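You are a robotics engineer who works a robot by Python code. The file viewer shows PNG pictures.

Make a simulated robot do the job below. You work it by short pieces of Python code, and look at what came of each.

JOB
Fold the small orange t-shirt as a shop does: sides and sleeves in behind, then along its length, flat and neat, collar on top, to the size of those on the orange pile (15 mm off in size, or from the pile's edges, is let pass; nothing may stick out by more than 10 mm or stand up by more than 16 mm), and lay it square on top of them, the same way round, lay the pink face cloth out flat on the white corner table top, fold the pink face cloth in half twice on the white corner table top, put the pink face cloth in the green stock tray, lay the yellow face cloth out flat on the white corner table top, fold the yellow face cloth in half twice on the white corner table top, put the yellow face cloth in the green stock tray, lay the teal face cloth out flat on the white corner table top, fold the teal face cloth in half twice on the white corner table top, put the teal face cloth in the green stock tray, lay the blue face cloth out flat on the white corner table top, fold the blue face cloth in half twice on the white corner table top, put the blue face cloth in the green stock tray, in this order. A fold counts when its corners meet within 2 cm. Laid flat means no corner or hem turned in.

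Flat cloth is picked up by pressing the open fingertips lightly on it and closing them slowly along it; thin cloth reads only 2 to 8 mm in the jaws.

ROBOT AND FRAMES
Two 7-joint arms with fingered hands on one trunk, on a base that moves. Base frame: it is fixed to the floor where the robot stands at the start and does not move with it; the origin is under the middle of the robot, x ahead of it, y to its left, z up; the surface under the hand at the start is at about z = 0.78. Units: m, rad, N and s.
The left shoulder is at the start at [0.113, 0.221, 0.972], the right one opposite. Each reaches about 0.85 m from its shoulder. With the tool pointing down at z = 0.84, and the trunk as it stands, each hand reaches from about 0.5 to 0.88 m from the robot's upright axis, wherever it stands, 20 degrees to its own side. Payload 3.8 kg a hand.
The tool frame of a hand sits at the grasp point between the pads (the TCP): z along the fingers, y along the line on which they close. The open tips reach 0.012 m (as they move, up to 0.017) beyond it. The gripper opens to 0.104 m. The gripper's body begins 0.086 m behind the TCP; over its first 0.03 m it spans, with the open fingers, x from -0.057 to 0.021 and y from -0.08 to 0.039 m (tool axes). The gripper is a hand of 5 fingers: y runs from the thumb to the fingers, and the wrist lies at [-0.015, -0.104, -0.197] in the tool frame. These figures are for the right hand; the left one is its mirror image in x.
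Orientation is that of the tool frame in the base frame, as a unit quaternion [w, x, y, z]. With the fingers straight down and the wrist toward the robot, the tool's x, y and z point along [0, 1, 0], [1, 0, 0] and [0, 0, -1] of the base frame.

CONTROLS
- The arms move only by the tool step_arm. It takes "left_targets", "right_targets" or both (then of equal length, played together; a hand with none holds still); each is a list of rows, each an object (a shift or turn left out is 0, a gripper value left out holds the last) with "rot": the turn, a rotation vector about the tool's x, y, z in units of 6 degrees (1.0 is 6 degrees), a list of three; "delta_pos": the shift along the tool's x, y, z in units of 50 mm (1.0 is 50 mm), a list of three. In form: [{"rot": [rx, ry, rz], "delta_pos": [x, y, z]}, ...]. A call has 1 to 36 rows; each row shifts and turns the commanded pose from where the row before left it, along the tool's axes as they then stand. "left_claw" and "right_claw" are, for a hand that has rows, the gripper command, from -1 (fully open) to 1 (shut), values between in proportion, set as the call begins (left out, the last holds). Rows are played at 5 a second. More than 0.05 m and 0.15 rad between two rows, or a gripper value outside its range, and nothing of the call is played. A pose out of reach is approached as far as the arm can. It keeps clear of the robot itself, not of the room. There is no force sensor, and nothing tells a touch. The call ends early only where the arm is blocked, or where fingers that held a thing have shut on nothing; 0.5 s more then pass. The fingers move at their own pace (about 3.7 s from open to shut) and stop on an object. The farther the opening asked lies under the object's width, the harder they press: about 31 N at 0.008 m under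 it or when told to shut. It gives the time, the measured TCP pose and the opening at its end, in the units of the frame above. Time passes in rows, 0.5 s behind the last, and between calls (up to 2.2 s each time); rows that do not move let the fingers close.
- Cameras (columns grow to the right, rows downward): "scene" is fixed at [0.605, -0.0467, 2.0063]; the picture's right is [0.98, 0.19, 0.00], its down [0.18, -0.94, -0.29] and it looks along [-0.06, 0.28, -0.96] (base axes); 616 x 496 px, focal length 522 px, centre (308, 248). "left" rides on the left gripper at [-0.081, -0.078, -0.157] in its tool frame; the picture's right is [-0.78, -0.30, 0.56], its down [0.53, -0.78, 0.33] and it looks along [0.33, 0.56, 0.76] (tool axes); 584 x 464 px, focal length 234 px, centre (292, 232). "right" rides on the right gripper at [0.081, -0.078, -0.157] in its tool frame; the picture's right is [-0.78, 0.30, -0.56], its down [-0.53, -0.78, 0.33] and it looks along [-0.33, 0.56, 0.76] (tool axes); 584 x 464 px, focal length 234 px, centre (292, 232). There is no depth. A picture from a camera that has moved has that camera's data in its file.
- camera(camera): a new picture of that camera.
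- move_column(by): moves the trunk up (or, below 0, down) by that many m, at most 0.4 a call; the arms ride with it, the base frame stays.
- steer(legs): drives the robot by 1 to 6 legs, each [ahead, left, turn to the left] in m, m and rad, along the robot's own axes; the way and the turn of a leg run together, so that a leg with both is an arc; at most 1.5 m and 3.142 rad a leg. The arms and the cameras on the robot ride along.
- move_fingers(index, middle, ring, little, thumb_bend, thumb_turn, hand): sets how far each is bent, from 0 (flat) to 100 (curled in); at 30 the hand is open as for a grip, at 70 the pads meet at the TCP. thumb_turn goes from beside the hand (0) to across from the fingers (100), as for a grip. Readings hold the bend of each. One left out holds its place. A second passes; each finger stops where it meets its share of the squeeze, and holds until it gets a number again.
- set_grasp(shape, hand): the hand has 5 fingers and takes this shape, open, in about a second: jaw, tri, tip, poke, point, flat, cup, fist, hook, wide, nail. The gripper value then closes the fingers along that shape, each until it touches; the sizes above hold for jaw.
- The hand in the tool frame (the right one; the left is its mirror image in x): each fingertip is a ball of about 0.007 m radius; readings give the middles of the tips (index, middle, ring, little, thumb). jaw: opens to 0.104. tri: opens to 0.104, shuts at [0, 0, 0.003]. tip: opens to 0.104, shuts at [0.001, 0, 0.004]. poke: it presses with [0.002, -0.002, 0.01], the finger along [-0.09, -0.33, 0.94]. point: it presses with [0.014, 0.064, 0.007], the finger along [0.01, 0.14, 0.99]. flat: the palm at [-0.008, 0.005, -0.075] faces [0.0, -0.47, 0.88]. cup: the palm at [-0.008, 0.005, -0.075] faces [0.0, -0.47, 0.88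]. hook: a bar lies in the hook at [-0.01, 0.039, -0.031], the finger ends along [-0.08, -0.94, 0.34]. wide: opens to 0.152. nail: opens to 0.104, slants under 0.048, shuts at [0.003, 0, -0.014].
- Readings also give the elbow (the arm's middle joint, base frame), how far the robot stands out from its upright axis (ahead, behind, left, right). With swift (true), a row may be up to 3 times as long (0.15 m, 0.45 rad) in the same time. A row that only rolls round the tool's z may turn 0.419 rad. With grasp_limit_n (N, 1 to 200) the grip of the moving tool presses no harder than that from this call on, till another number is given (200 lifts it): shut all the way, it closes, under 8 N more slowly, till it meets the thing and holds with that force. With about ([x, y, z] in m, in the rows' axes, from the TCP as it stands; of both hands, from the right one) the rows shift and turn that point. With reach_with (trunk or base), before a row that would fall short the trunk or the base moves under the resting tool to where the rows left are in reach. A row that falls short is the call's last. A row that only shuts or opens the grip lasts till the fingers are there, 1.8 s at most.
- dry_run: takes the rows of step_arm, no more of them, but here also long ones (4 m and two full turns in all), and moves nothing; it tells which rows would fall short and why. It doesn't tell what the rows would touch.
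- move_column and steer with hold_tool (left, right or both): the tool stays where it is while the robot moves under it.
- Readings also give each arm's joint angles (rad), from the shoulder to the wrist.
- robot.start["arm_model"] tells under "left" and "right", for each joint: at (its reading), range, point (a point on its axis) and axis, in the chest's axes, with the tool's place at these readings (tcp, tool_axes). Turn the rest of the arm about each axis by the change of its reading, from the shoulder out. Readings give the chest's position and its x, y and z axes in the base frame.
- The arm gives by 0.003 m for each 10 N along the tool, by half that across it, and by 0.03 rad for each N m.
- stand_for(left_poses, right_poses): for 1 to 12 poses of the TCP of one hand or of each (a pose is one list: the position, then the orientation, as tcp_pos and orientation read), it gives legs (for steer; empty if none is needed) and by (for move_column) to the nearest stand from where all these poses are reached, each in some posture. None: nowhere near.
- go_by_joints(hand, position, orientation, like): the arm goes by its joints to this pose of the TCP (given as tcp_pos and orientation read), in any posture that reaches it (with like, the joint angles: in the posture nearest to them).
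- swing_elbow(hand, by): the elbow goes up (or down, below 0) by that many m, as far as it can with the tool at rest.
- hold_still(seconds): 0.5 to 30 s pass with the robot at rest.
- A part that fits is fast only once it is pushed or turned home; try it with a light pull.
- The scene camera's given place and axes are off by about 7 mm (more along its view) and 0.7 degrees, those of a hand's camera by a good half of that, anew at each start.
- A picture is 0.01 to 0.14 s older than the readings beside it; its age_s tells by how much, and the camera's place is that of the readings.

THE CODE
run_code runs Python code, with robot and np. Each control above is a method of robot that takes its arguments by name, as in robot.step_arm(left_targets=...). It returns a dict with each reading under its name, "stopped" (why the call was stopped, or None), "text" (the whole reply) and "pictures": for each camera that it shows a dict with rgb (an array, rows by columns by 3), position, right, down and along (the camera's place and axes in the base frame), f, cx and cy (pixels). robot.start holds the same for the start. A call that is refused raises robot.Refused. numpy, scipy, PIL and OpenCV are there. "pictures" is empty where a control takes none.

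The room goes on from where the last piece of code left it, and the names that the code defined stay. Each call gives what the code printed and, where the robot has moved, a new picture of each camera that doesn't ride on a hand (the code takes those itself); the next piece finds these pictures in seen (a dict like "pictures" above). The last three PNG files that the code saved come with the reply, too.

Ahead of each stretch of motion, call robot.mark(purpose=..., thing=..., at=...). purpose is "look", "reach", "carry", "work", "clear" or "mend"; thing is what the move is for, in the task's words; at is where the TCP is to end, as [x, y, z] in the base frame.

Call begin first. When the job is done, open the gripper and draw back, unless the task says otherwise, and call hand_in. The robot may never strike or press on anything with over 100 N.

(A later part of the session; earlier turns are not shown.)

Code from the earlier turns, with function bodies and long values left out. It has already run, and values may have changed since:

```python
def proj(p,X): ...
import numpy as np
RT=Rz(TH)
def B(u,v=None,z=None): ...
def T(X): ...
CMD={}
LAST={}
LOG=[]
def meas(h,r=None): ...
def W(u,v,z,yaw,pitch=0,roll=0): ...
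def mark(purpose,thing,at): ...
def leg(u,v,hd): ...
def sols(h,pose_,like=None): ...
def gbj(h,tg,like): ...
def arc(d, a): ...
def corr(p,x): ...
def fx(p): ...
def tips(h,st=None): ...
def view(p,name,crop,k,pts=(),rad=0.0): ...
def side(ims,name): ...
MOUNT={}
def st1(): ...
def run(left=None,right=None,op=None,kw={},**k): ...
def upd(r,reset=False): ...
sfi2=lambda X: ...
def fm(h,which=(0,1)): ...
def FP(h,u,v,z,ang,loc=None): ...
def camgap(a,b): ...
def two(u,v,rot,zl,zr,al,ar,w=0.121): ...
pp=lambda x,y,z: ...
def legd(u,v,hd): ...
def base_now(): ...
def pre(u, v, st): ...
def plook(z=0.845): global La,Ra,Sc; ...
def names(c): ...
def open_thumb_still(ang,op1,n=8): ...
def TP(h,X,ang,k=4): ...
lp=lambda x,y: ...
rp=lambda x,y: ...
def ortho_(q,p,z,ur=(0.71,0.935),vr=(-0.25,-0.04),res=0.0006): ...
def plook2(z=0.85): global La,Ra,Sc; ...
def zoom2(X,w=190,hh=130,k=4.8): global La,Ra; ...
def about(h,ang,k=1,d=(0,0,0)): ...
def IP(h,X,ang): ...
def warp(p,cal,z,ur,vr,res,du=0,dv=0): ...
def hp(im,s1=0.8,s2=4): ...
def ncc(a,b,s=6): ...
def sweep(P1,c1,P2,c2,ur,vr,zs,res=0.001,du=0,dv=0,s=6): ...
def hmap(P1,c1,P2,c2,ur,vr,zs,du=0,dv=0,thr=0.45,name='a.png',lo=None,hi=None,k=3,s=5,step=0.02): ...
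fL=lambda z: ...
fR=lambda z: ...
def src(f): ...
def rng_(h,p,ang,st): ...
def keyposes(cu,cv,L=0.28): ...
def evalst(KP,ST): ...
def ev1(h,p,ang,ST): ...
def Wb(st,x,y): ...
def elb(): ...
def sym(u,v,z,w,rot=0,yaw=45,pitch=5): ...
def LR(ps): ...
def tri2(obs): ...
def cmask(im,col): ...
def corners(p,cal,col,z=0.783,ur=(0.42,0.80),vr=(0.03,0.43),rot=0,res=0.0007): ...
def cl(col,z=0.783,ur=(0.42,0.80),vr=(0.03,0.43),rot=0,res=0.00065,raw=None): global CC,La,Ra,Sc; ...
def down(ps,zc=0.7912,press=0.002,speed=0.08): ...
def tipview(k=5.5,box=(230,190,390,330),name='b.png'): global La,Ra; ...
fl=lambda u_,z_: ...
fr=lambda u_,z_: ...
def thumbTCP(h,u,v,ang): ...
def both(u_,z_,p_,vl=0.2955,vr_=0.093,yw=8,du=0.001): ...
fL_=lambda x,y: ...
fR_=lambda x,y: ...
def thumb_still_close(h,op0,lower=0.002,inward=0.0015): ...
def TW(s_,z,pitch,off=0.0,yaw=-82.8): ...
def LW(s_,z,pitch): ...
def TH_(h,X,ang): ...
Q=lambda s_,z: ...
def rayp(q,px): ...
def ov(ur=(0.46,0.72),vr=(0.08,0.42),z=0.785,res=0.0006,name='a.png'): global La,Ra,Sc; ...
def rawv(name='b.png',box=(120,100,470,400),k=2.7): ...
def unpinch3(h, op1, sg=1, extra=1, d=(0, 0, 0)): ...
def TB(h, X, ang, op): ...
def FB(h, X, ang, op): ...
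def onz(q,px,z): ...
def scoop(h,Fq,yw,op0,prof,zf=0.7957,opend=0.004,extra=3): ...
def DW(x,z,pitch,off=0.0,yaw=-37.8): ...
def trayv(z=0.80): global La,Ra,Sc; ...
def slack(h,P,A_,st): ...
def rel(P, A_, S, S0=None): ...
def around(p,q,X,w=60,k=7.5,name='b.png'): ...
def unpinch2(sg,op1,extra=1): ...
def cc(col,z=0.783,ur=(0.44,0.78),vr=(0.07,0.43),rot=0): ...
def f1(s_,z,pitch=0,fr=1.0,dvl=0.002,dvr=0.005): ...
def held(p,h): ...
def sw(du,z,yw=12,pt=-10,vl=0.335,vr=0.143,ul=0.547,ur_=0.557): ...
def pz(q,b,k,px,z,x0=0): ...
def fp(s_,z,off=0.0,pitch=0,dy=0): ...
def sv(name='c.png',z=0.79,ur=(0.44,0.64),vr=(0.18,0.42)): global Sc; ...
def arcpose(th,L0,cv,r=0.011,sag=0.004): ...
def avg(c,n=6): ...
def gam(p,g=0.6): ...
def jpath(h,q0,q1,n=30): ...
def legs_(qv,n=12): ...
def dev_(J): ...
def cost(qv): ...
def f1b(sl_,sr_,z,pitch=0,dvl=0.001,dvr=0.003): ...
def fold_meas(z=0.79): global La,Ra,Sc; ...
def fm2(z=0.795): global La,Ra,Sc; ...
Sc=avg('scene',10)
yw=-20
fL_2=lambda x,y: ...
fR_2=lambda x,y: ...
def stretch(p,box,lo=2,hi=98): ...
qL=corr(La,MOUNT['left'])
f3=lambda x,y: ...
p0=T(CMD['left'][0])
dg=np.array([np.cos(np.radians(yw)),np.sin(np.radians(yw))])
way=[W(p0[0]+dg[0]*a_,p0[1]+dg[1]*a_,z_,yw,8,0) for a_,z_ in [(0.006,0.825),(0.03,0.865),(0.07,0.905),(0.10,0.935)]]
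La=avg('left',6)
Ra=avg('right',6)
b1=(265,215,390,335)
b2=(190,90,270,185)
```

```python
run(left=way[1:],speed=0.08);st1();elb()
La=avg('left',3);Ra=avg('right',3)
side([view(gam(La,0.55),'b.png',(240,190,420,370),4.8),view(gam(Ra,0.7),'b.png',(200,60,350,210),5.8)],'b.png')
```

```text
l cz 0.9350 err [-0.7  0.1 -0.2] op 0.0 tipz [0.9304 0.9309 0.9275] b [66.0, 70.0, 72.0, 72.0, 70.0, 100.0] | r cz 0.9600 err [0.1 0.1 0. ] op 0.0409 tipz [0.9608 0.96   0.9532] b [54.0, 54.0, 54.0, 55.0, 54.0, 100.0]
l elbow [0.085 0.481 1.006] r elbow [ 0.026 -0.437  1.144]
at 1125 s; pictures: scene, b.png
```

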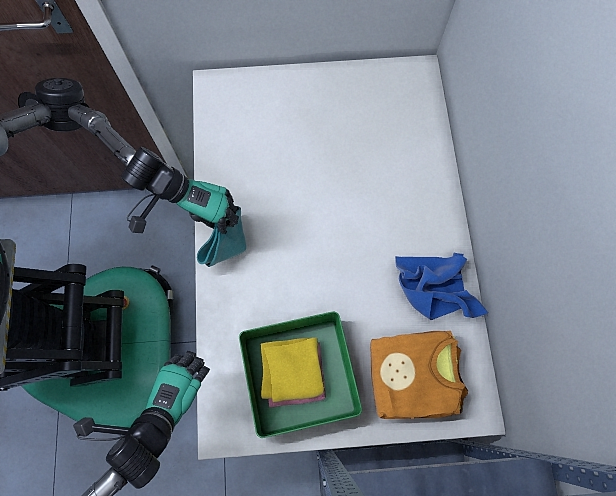

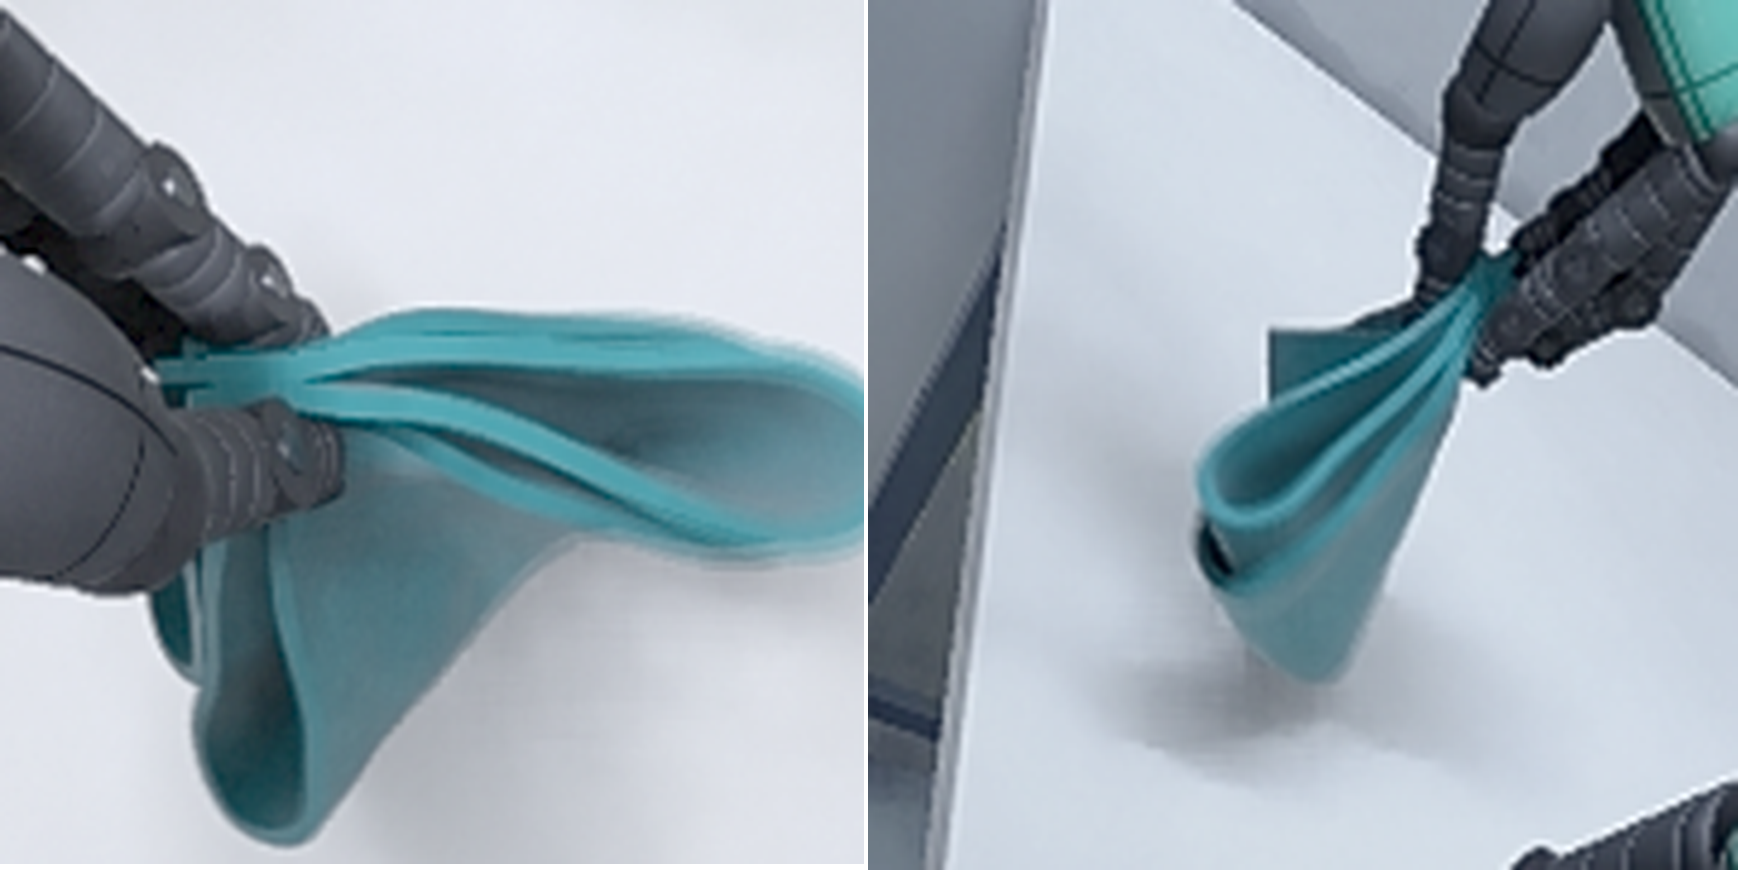

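```python
q0=np.array(LAST['right_joint angles']);print(q0,base_now())
out=[]
for P,A_ in [((0.313,-0.28,1.01),(45,10,0)),((0.31,-0.25,1.0),(55,5,0)),((0.30,-0.23,1.0),(60,0,0)),((0.33,-0.27,0.99),(55,0,0))]:
    tg=W(*P,*A_);Q_,mg,El,sl=sols('right',tg)
    c=[(q,m,e) for q,m,e in zip(Q_,mg,El) if m>0.25 and q[4]>0 and q[1]<1.5]
    print(P,A_)
    for q,m,e in c[::2]:
        J=jpath('right',q0,q,12);print('   ',q.round(2),e.round(2),'dev',round(dev_(J),3),J[:,2:].reshape(-1,3).min(0).round(2))
```

```text
[ 1.325  1.356 -1.257  2.059  1.951 -0.909 -0.688] (np.float64(-0.10695606638987835), np.float64(0.06411458385113275), np.float64(-0.030139531467771263))
(0.313, -0.28, 1.01) (45, 10, 0)
    [-0.68  1.29  0.97  2.07  1.89 -1.08 -0.57] [-0.09 -0.45  1.12] dev 0.016 [ 0.18 -0.33  0.95]
    [-0.26  1.16  0.67  2.07  1.75 -1.25 -0.53] [-0.08 -0.43  1.07] dev 0.03 [ 0.18 -0.33  0.95]
    [-0.03  1.01  0.55  2.07  1.62 -1.42 -0.51] [-0.06 -0.41  1.02] dev 0.045 [ 0.18 -0.33  0.95]
    [ 0.13  0.85  0.52  2.07  1.5  -1.59 -0.51] [-0.03 -0.39  0.99] dev 0.062 [ 0.18 -0.33  0.95]
    [ 0.26  0.68  0.52  2.07  1.38 -1.75 -0.53] [-0.01 -0.35  0.96] dev 0.081 [ 0.18 -0.33  0.95]
    [ 2.64 -0.09  2.31  2.07  1.46  1.33  0.74] [ 0.12 -0.15  1.4 ] dev 0.839 [-0.36 -0.7   0.95]
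(0.31, -0.25, 1.0) (55, 5, 0)
    [-0.61  1.43  0.84  2.05  1.95 -1.11 -0.65] [-0.06 -0.45  1.14] dev 0.004 [ 0.19 -0.3   0.95]
    [-0.09  1.27  0.43  2.05  1.81 -1.27 -0.6 ] [-0.05 -0.44  1.09] dev 0.015 [ 0.19 -0.3   0.95]
    [ 0.1   1.1   0.35  2.05  1.68 -1.44 -0.57] [-0.04 -0.42  1.04] dev 0.029 [ 0.19 -0.3   0.95]
    [ 0.22  0.92  0.34  2.05  1.55 -1.61 -0.56] [-0.02 -0.4   1.  ] dev 0.043 [ 0.19 -0.3   0.95]
(0.3, -0.23, 1.0) (60, 0, 0)
    [-0.14  1.46  0.4   2.08  1.91 -1.2  -0.61] [-0.04 -0.45  1.14] dev 0.002 [ 0.19 -0.29  0.95]
    [ 0.15  1.28  0.21  2.08  1.77 -1.37 -0.56] [-0.03 -0.44  1.09] dev 0.013 [ 0.19 -0.29  0.95]
    [ 0.25  1.1   0.2   2.08  1.65 -1.53 -0.54] [-0.02 -0.42  1.04] dev 0.025 [ 0.19 -0.29  0.95]
    [ 0.33  0.91  0.23  2.08  1.53 -1.71 -0.54] [ 0.   -0.39  1.  ] dev 0.039 [ 0.19 -0.29  0.95]
(0.33, -0.27, 0.99) (55, 0, 0)
    [ 0.11  1.47  0.12  1.93  1.9  -1.19 -0.65] [-0.03 -0.45  1.14] dev 0.007 [ 0.22 -0.32  0.95]
    [ 0.23  1.29  0.12  1.93  1.75 -1.35 -0.61] [-0.02 -0.44  1.09] dev 0.014 [ 0.22 -0.32  0.95]
    [ 0.29  1.11  0.16  1.93  1.62 -1.51 -0.59] [-0.01 -0.42  1.05] dev 0.026 [ 0.22 -0.32  0.95]
    [ 0.36  0.93  0.21  1.93  1.49 -1.67 -0.6 ] [ 0.01 -0.4   1.01] dev 0.041 [ 0.22 -0.32  0.95]
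at 1125 s; pictures: none, as the robot has not moved
```

```python
Sg=(0.045,0.0,-5)
mark('carry','teal face cloth',DW(0.01,1.058,13,0.05))
tg=W(0.32,-0.26,1.0,55,3,0);Q_,mg,El,sl=sols('right',tg)
qp=min([(q,e) for q,m,e in zip(Q_,mg,El) if m>0.25 and q[4]>0 and q[1]<1.5],key=lambda x:abs(x[1][2]-1.02))[0];print(qp.round(2))
gbj('right',tg,qp);print(LAST['right_joint angles'])
run(left=[W(0.425,0.17,0.995,-29,9,0),W(0.415,0.09,1.058,-33,12,0)],speed=0.11)
d,a=leg(*Sg);upd(robot.steer(legs=[arc(d,a)]),True);print(base_now());st1();elb();print(T(CMD['left'][0]),T(CMD['right'][0]))
trayv(0.82)
```

```text
[ 0.25  1.02  0.27  1.99  1.6  -1.56 -0.57]
[0.243, 1.021, 0.276, 1.993, 1.6, -1.56, -0.578]
(np.float64(0.05252288895733625), np.float64(-0.0010752374506711757), np.float64(-4.900280790079771))
l cz 1.0571 err [0. 0. 0.] op 0.0 tipz [1.0531 1.0536 1.0487] b [66.0, 70.0, 72.0, 72.0, 70.0, 100.0] | r cz 0.9996 err [0. 0. 0.] op 0.0409 tipz [0.998  0.9971 0.9953] b [54.0, 54.0, 54.0, 55.0, 54.0, 100.0]
l elbow [0.352 0.323 1.038] r elbow [ 0.099 -0.482  1.027]
[ 0.57027177 -0.01971555  1.0571    ] [ 0.44578946 -0.36044113  0.9996    ]
at 1132 s; pictures: scene, b.png, a.png
```

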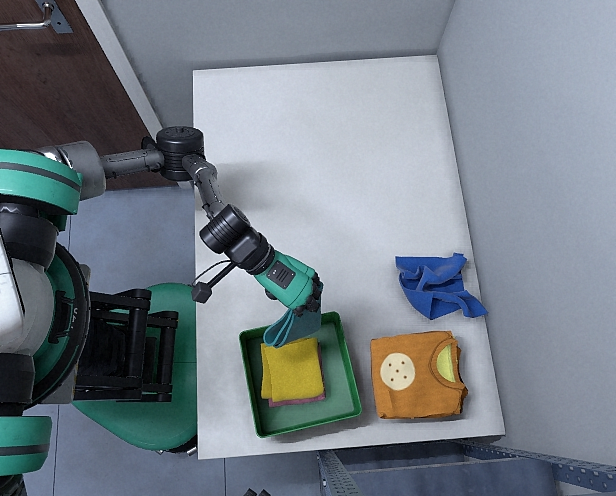

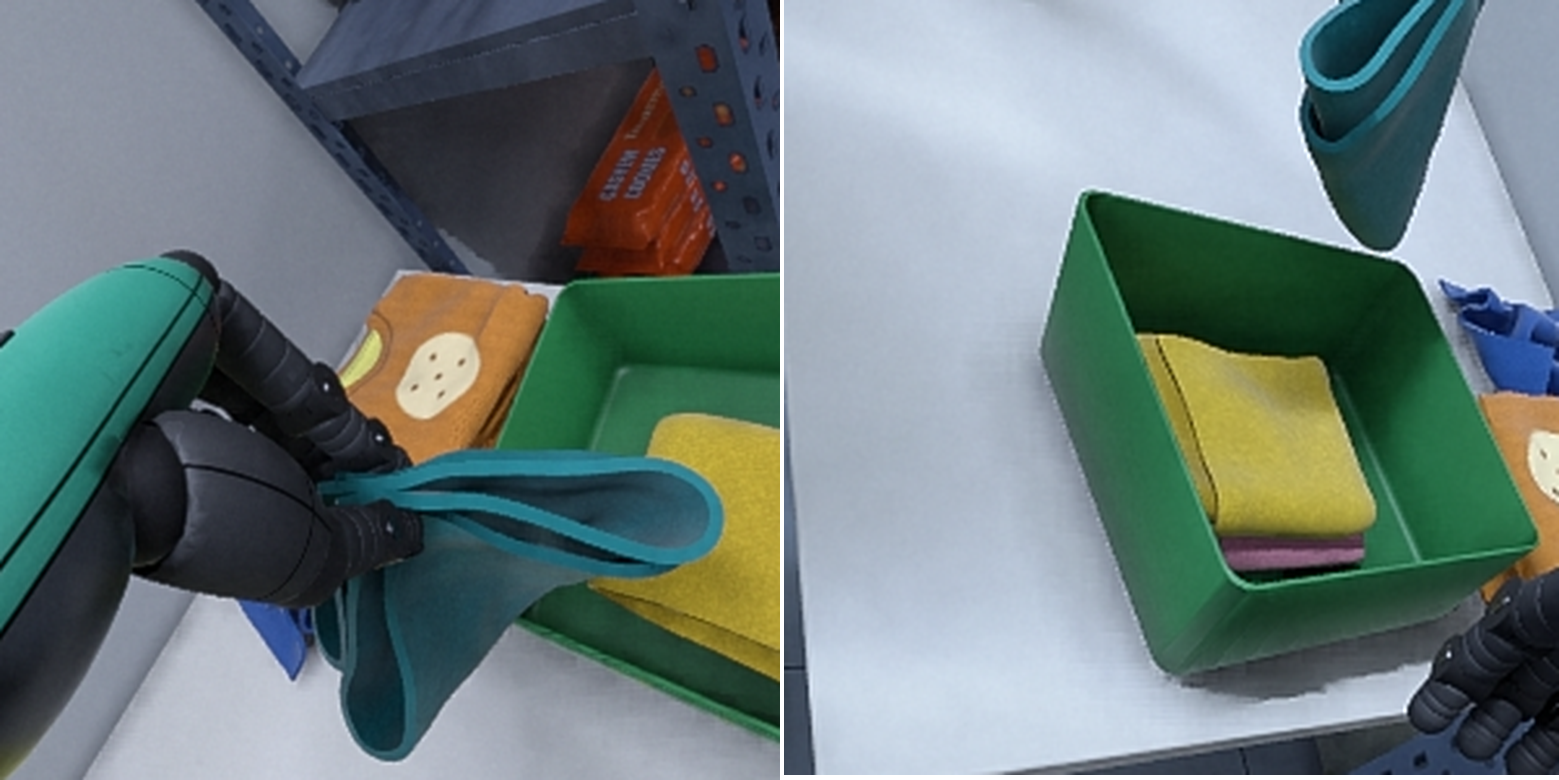

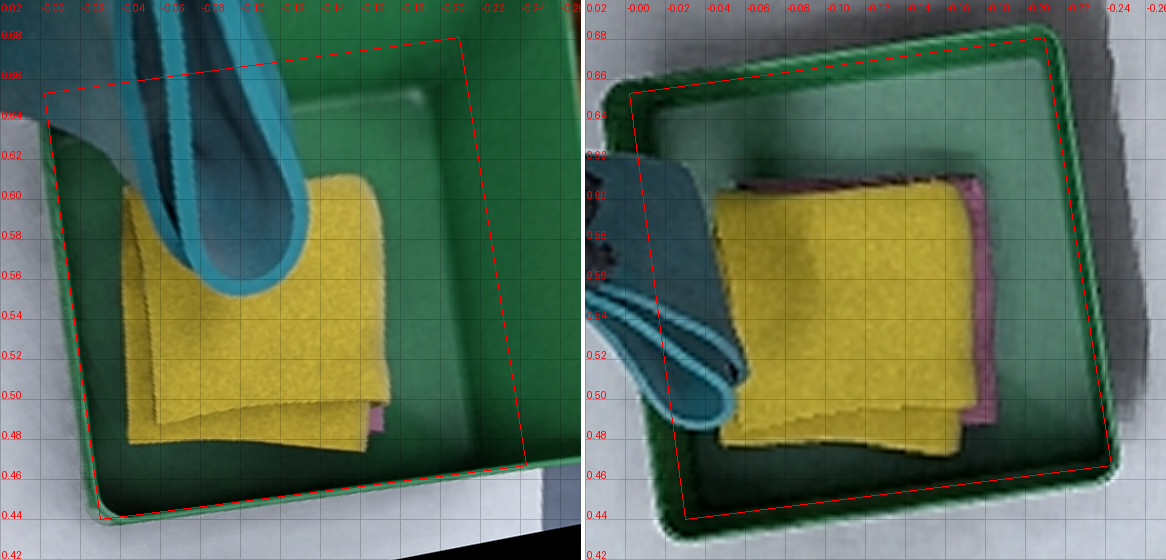

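```python
qR=corr(Ra,MOUNT['right']);qS=fx(Sc)
print('tip',tri2([(qR,273.9,100.6),(qS,317,326)]))
mark('carry','teal face cloth',DW(-0.054,0.843,-8))
run(left=[DW(0.014,1.058,13,0.04),DW(0.044,1.046,14,-0.002),DW(0.05,1.01,14,-0.012),DW(0.05,0.982,14,-0.014)],speed=0.09);st1();elb()
trayv(0.822)
```

```text
tip [ 0.60149936 -0.03103534  0.90901892]
l cz 0.9820 err [-2.   0.4  0.3] op 0.0 tipz [0.9785 0.9791 0.9734] b [66.0, 70.0, 72.0, 72.0, 70.0, 100.0] | r cz 0.9996 err [-1.   0.5  0.2] op 0.0409 tipz [0.9982 0.9973 0.9955] b [54.0, 54.0, 54.0, 55.0, 54.0, 100.0]
l elbow [0.365 0.219 1.019] r elbow [ 0.099 -0.482  1.027]
at 1136 s; pictures: scene, b.png, a.png
```

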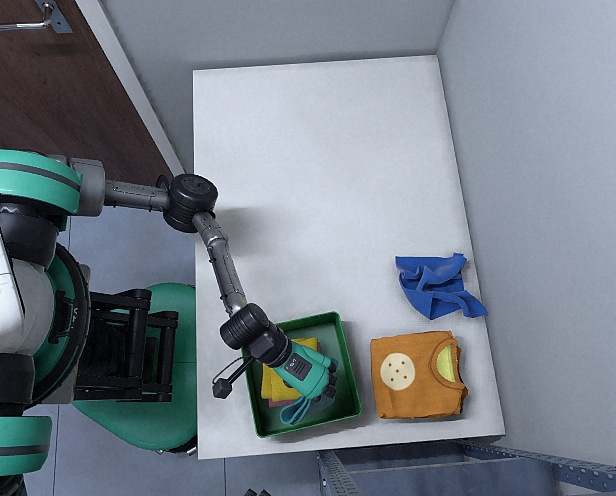

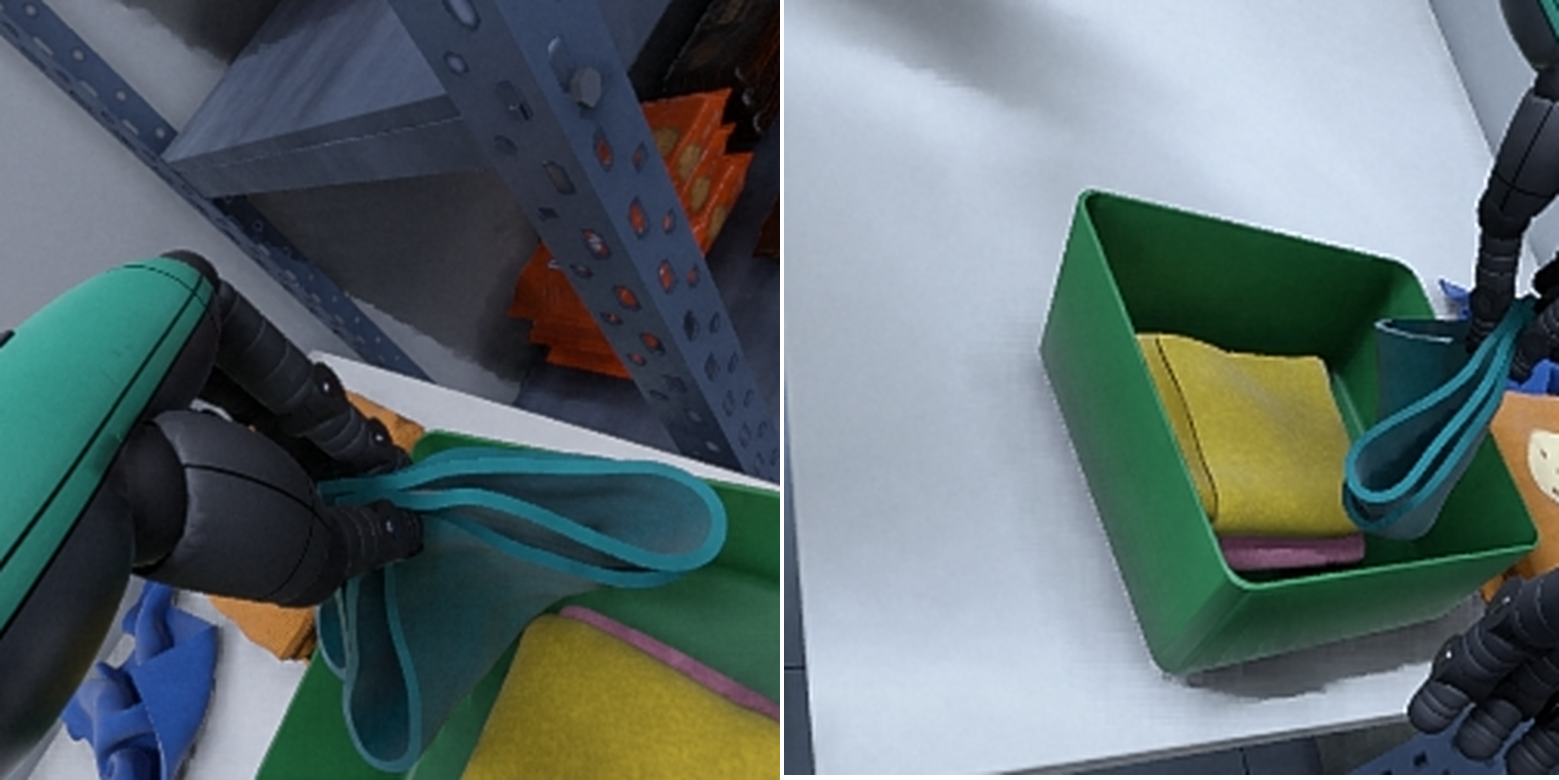

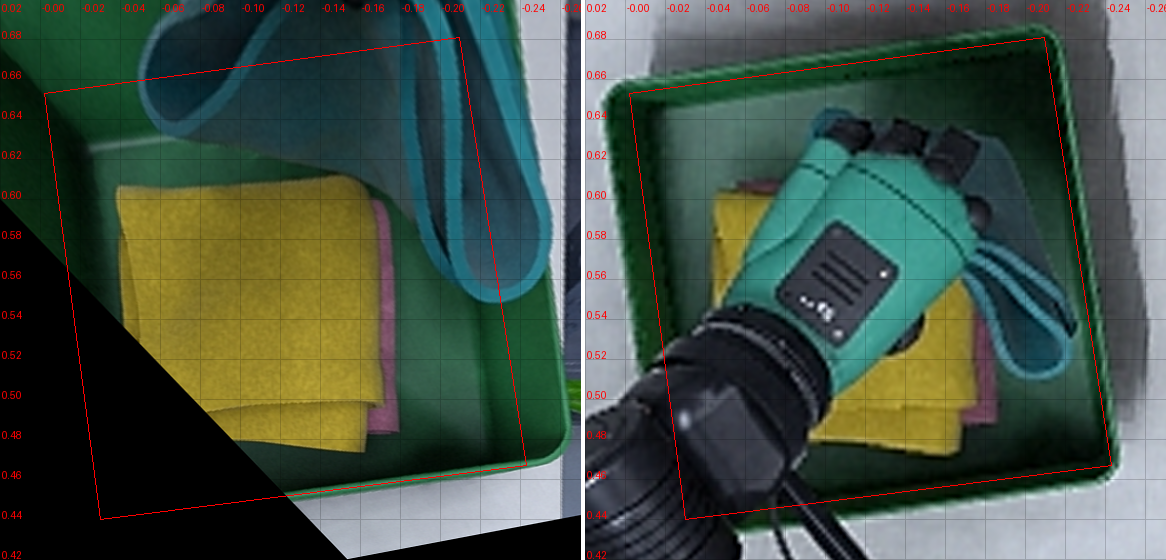

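```python
def DW2(x,z,pitch,off=0.0,yaw=-34):
    p=T(DW(x,z,pitch,off)[0]);return W(p[0],p[1],z,yaw,pitch,0)
way=[DW2(0.045,0.967,14,-0.013,-36),DW2(0.034,0.951,13,-0.012,-35),DW2(0.011,0.926,9,-0.010),DW2(-0.014,0.899,4,-0.007),DW2(-0.036,0.872,-2,-0.004),DW2(-0.051,0.852,-7,-0.002),DW2(-0.055,0.842,-9,-0.001)]
run(left=way,speed=0.06);st1();print(tips('left')@RT)
trayv(0.835)
```

```text
l cz 0.8420 err [-1.2  0.1  1.4] op 0.0 tipz [0.8378 0.8382 0.8407] b [67.0, 70.0, 72.0, 72.0, 70.0, 100.0] | r cz 0.9996 err [-1.2  0.4  0.3] op 0.0409 tipz [0.9983 0.9975 0.9956] b [54.0, 54.0, 54.0, 55.0, 54.0, 100.0]
[[ 0.51325595 -0.09638224  0.8378389 ]
 [ 0.52404963 -0.08243219  0.83817453]
 [ 0.52995037 -0.066036    0.84330448]
 [ 0.54128167 -0.05595317  0.85578159]
 [ 0.5018374  -0.08279128  0.84070989]]
at 1140 s; pictures: scene, b.png, a.png
```

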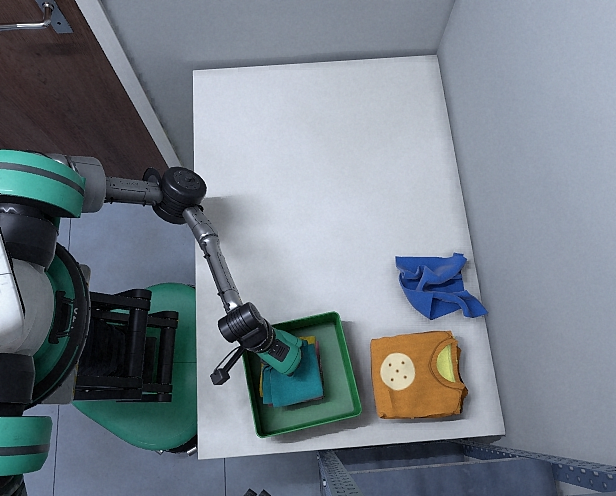

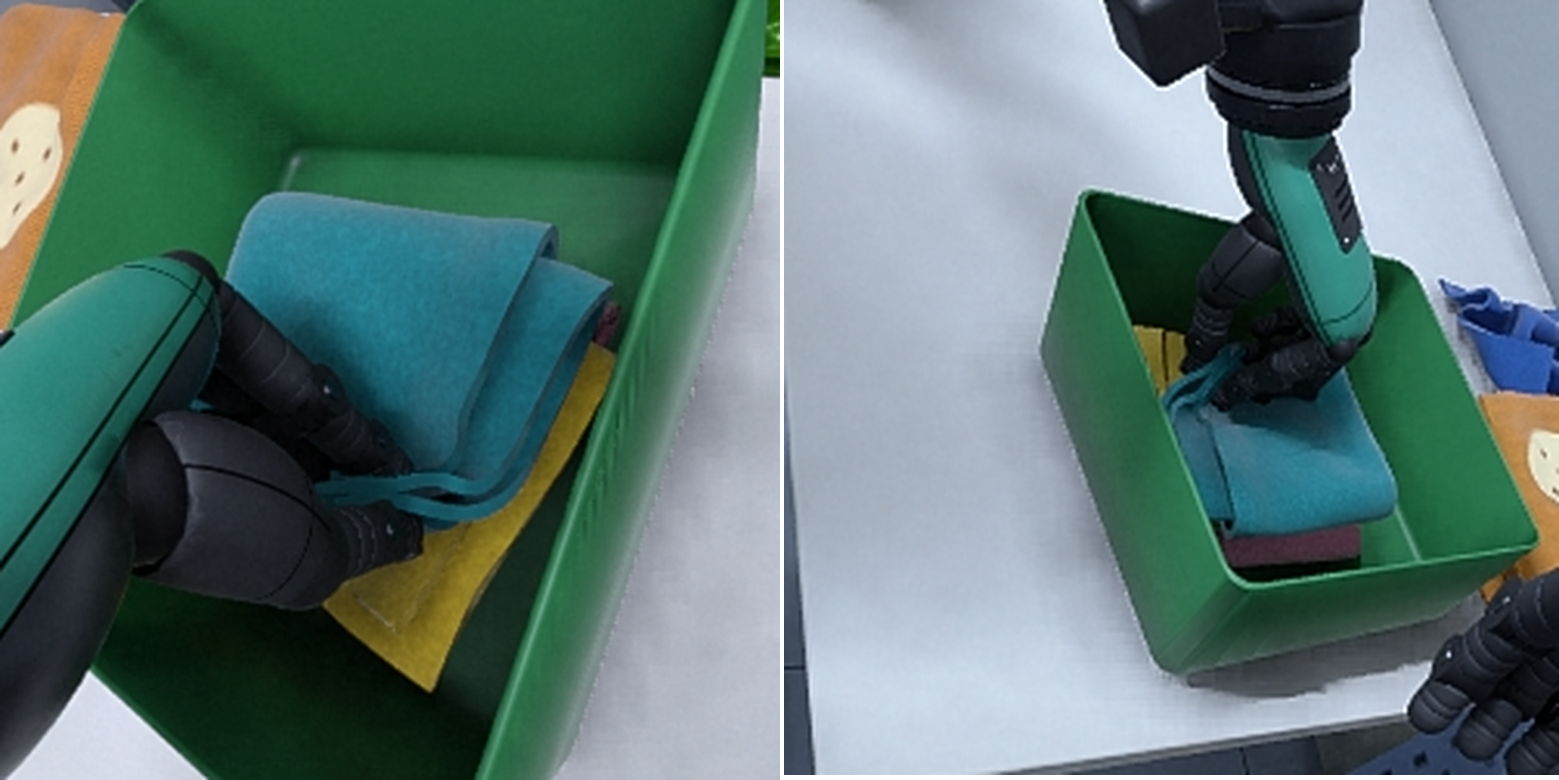

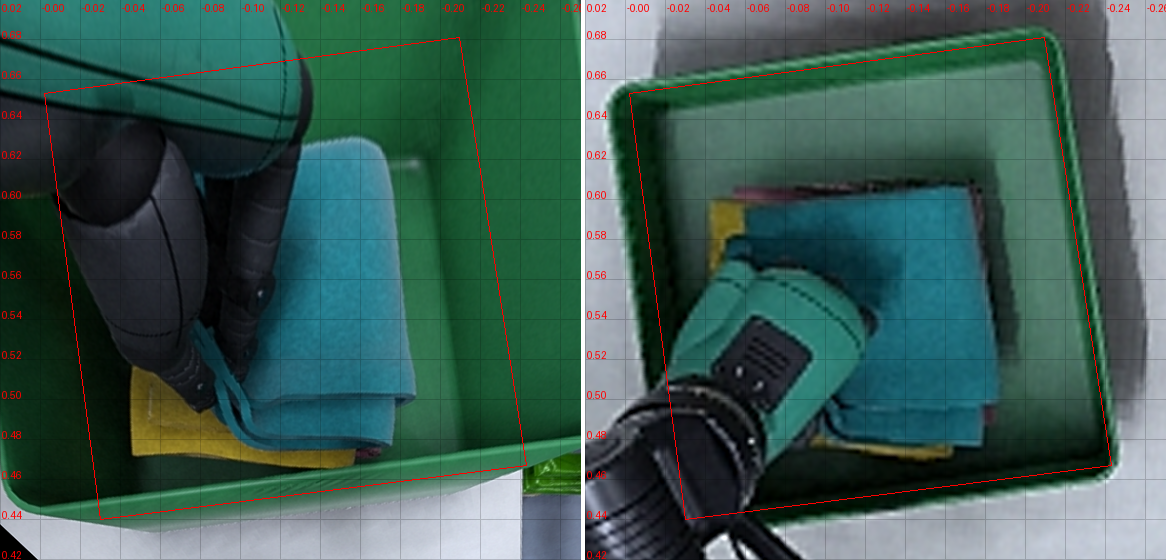

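```python
mark('clear','teal face cloth',DW2(-0.05,0.93,0))
unpinch3('left',0.028)
La=avg('left',3);i0=view(gam(La,0.5),'c.png',(260,210,390,340),6.5)
run(left=[DW2(-0.069,0.857,-9,-0.001),DW2(-0.066,0.89,-6),DW2(-0.052,0.93,0)],speed=0.07);st1()
trayv(0.83)
La=avg('left',8);qL=corr(La,MOUNT['left'])
X=B(np.array([0.485,-0.058,0.826]));a_=proj(qL,X);bL=(int(a_[0])-35,int(a_[1])-35,int(a_[0])+35,int(a_[1])+35);print(bL,T(qL['position']))
side([i0,view(gam(La,0.5),'c.png',bL,12)],'c.png')
```

```text
l cz 0.9300 err [-1.3  0.3  0.4] op 0.0268 tipz [0.9263 0.9262 0.9278] b [60.0, 59.0, 60.0, 60.0, 60.0, 100.0] | r cz 0.9996 err [-1.   0.4  0.3] op 0.0409 tipz [0.9983 0.9975 0.9956] b [54.0, 54.0, 54.0, 55.0, 54.0, 100.0]
(318, 294, 388, 364) [ 0.40593814 -0.11084222  1.08666438]
at 1144 s; pictures: scene, b.png, a.png, c.png
```

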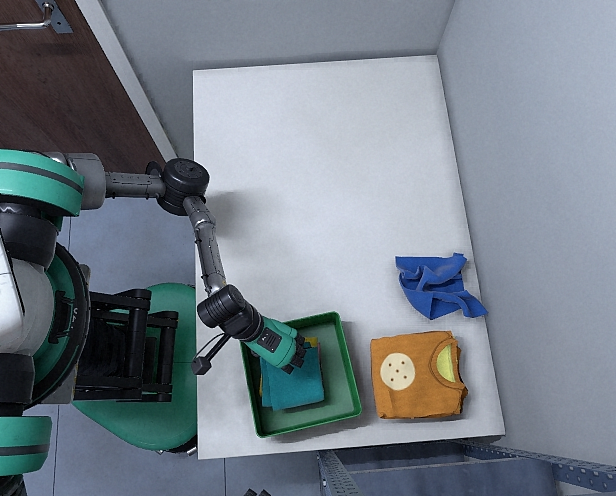

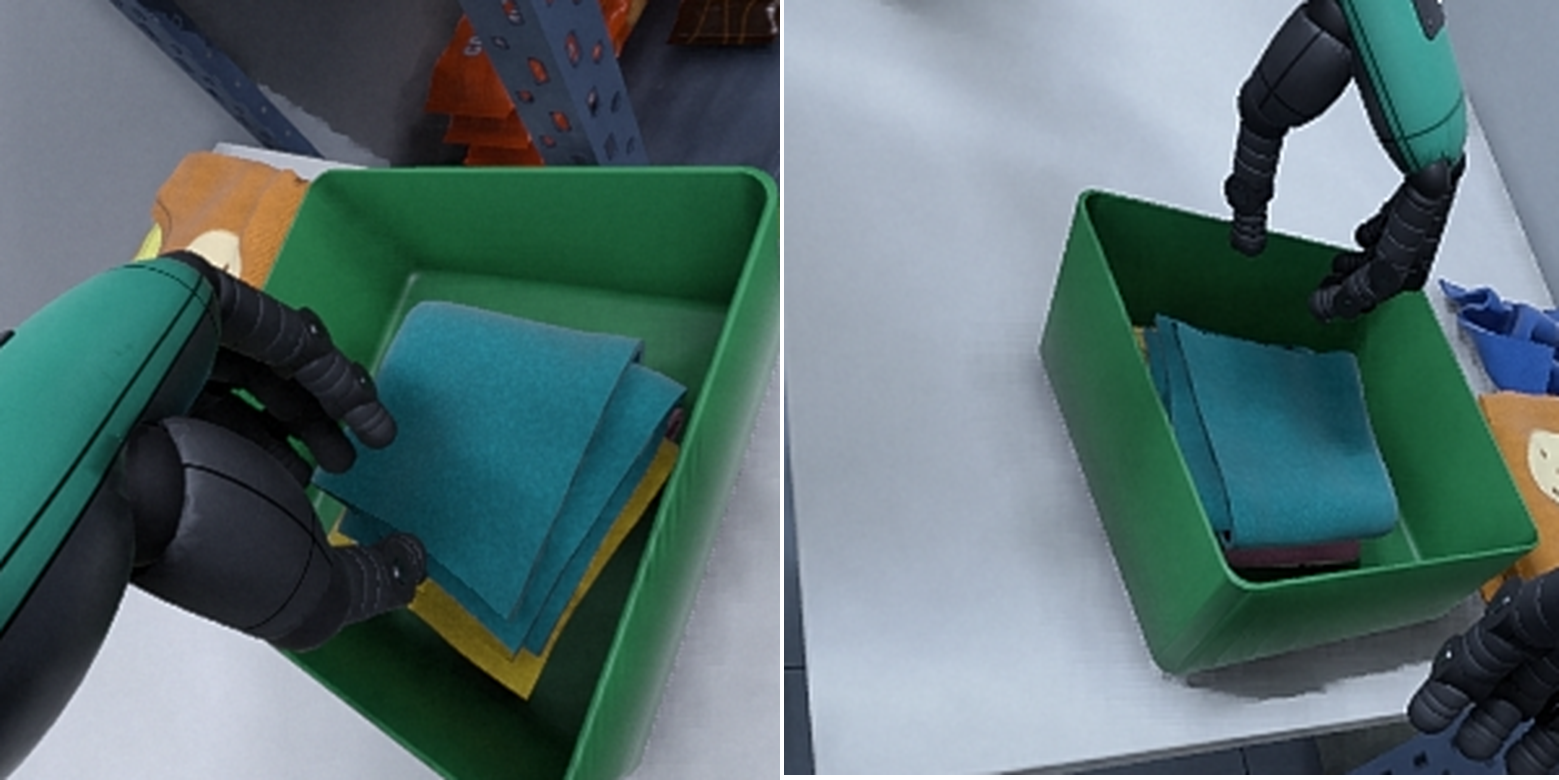

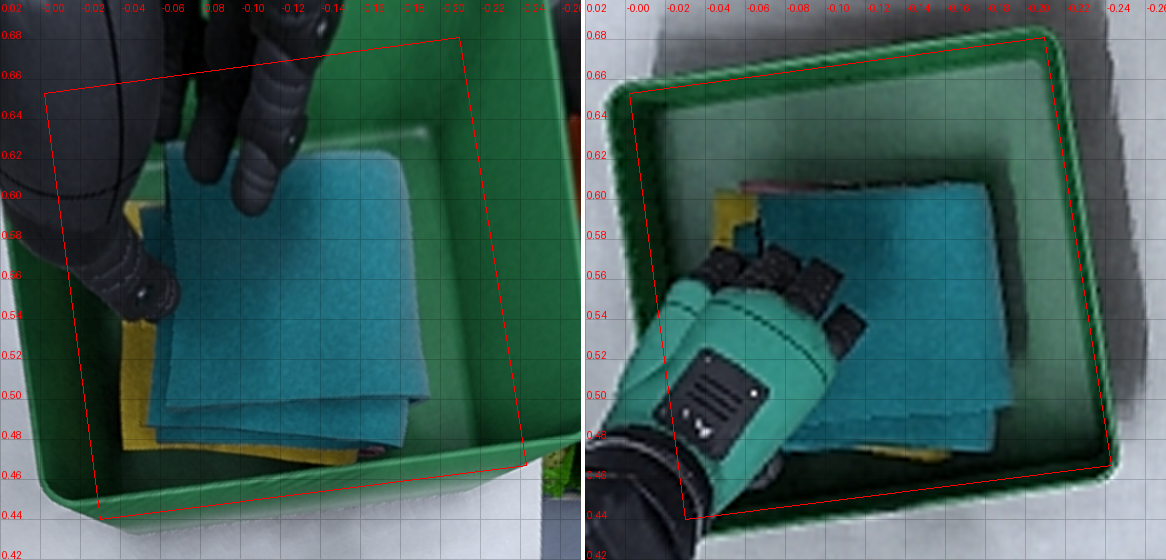

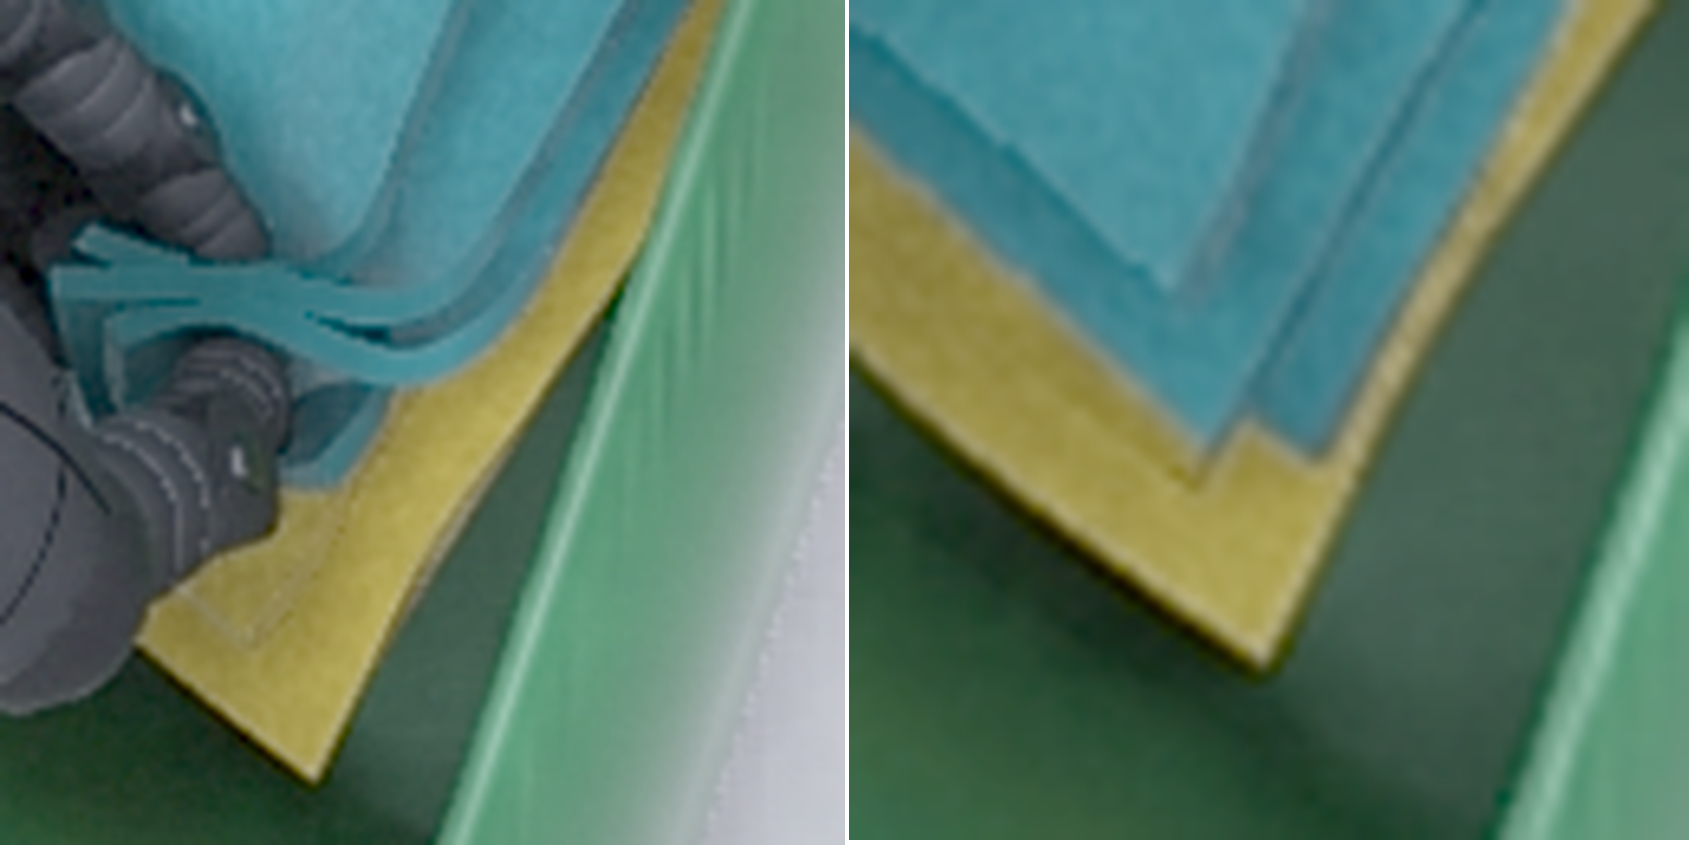

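```python
pc,Rc=meas('left');old=LOG[-2];po,Ro=meas('left',old);print(old['clock'],T(po))
def moved(q,pc,Rc,po,Ro):
    M=Ro@Rc.T;q2=dict(q);q2['position']=po+M@(np.array(q['position'])-pc)
    for k in('right','down','along'): q2[k]=M@np.array(q[k])
    return q2
qo=moved(qL,pc,Rc,po,Ro)
fo=lambda x,y:(260+x/6.5,210+y/6.5)
for z in (0.805,0.81,0.815): print('Y3',z,onz(qo,fo(318,783),z).round(4),pz(qL,bL,12,(1265,672),z,849))
for z in (0.812,0.817,0.822): print('Y4',z,onz(qo,fo(248,645),z).round(4),'T1',onz(qo,fo(345,487),z).round(4))
for nm,px,z in (('4',(1175,290),0.835),('3',(1205,448),0.83),('2',(1315,458),0.824)): print(nm,pz(qL,bL,12,px,z,849))
```

```text
1141.5 [ 0.50340856 -0.08232418  0.8449    ]
Y3 0.805 [ 0.483  -0.0324  0.805 ] [ 0.4813 -0.0344  0.805 ]
Y3 0.81 [ 0.4813 -0.0344  0.81  ] [ 0.48   -0.0358  0.81  ]
Y3 0.815 [ 0.4796 -0.0365  0.815 ] [ 0.4786 -0.0371  0.815 ]
Y4 0.812 [ 0.4987 -0.0451  0.812 ] T1 [ 0.4959 -0.0719  0.812 ]
Y4 0.817 [ 0.4965 -0.0469  0.817 ] T1 [ 0.4938 -0.073   0.817 ]
Y4 0.822 [ 0.4943 -0.0487  0.822 ] T1 [ 0.4917 -0.0742  0.822 ]
4 [ 0.4947 -0.0643  0.835 ]
3 [ 0.4877 -0.0535  0.83  ]
2 [ 0.4808 -0.0573  0.824 ]
at 1144 s; pictures: none, as the robot has not moved
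```

```python
Ra=avg('right',10);qR=corr(Ra,MOUNT['right']);print(T(qR['position']))
b1=(300,225,425,365);b2=(183,112,243,207)
side([view(stretch(La,b1,1,99),'b.png',b1,6.8),view(stretch(Ra,b2,1,99),'b.png',b2,10)],'b.png')
i0.resize((1000,1000)).save('a.png')
```

```text
[ 0.32960907 -0.37361967  1.15383701]
at 1144 s; pictures: b.png, a.png
```

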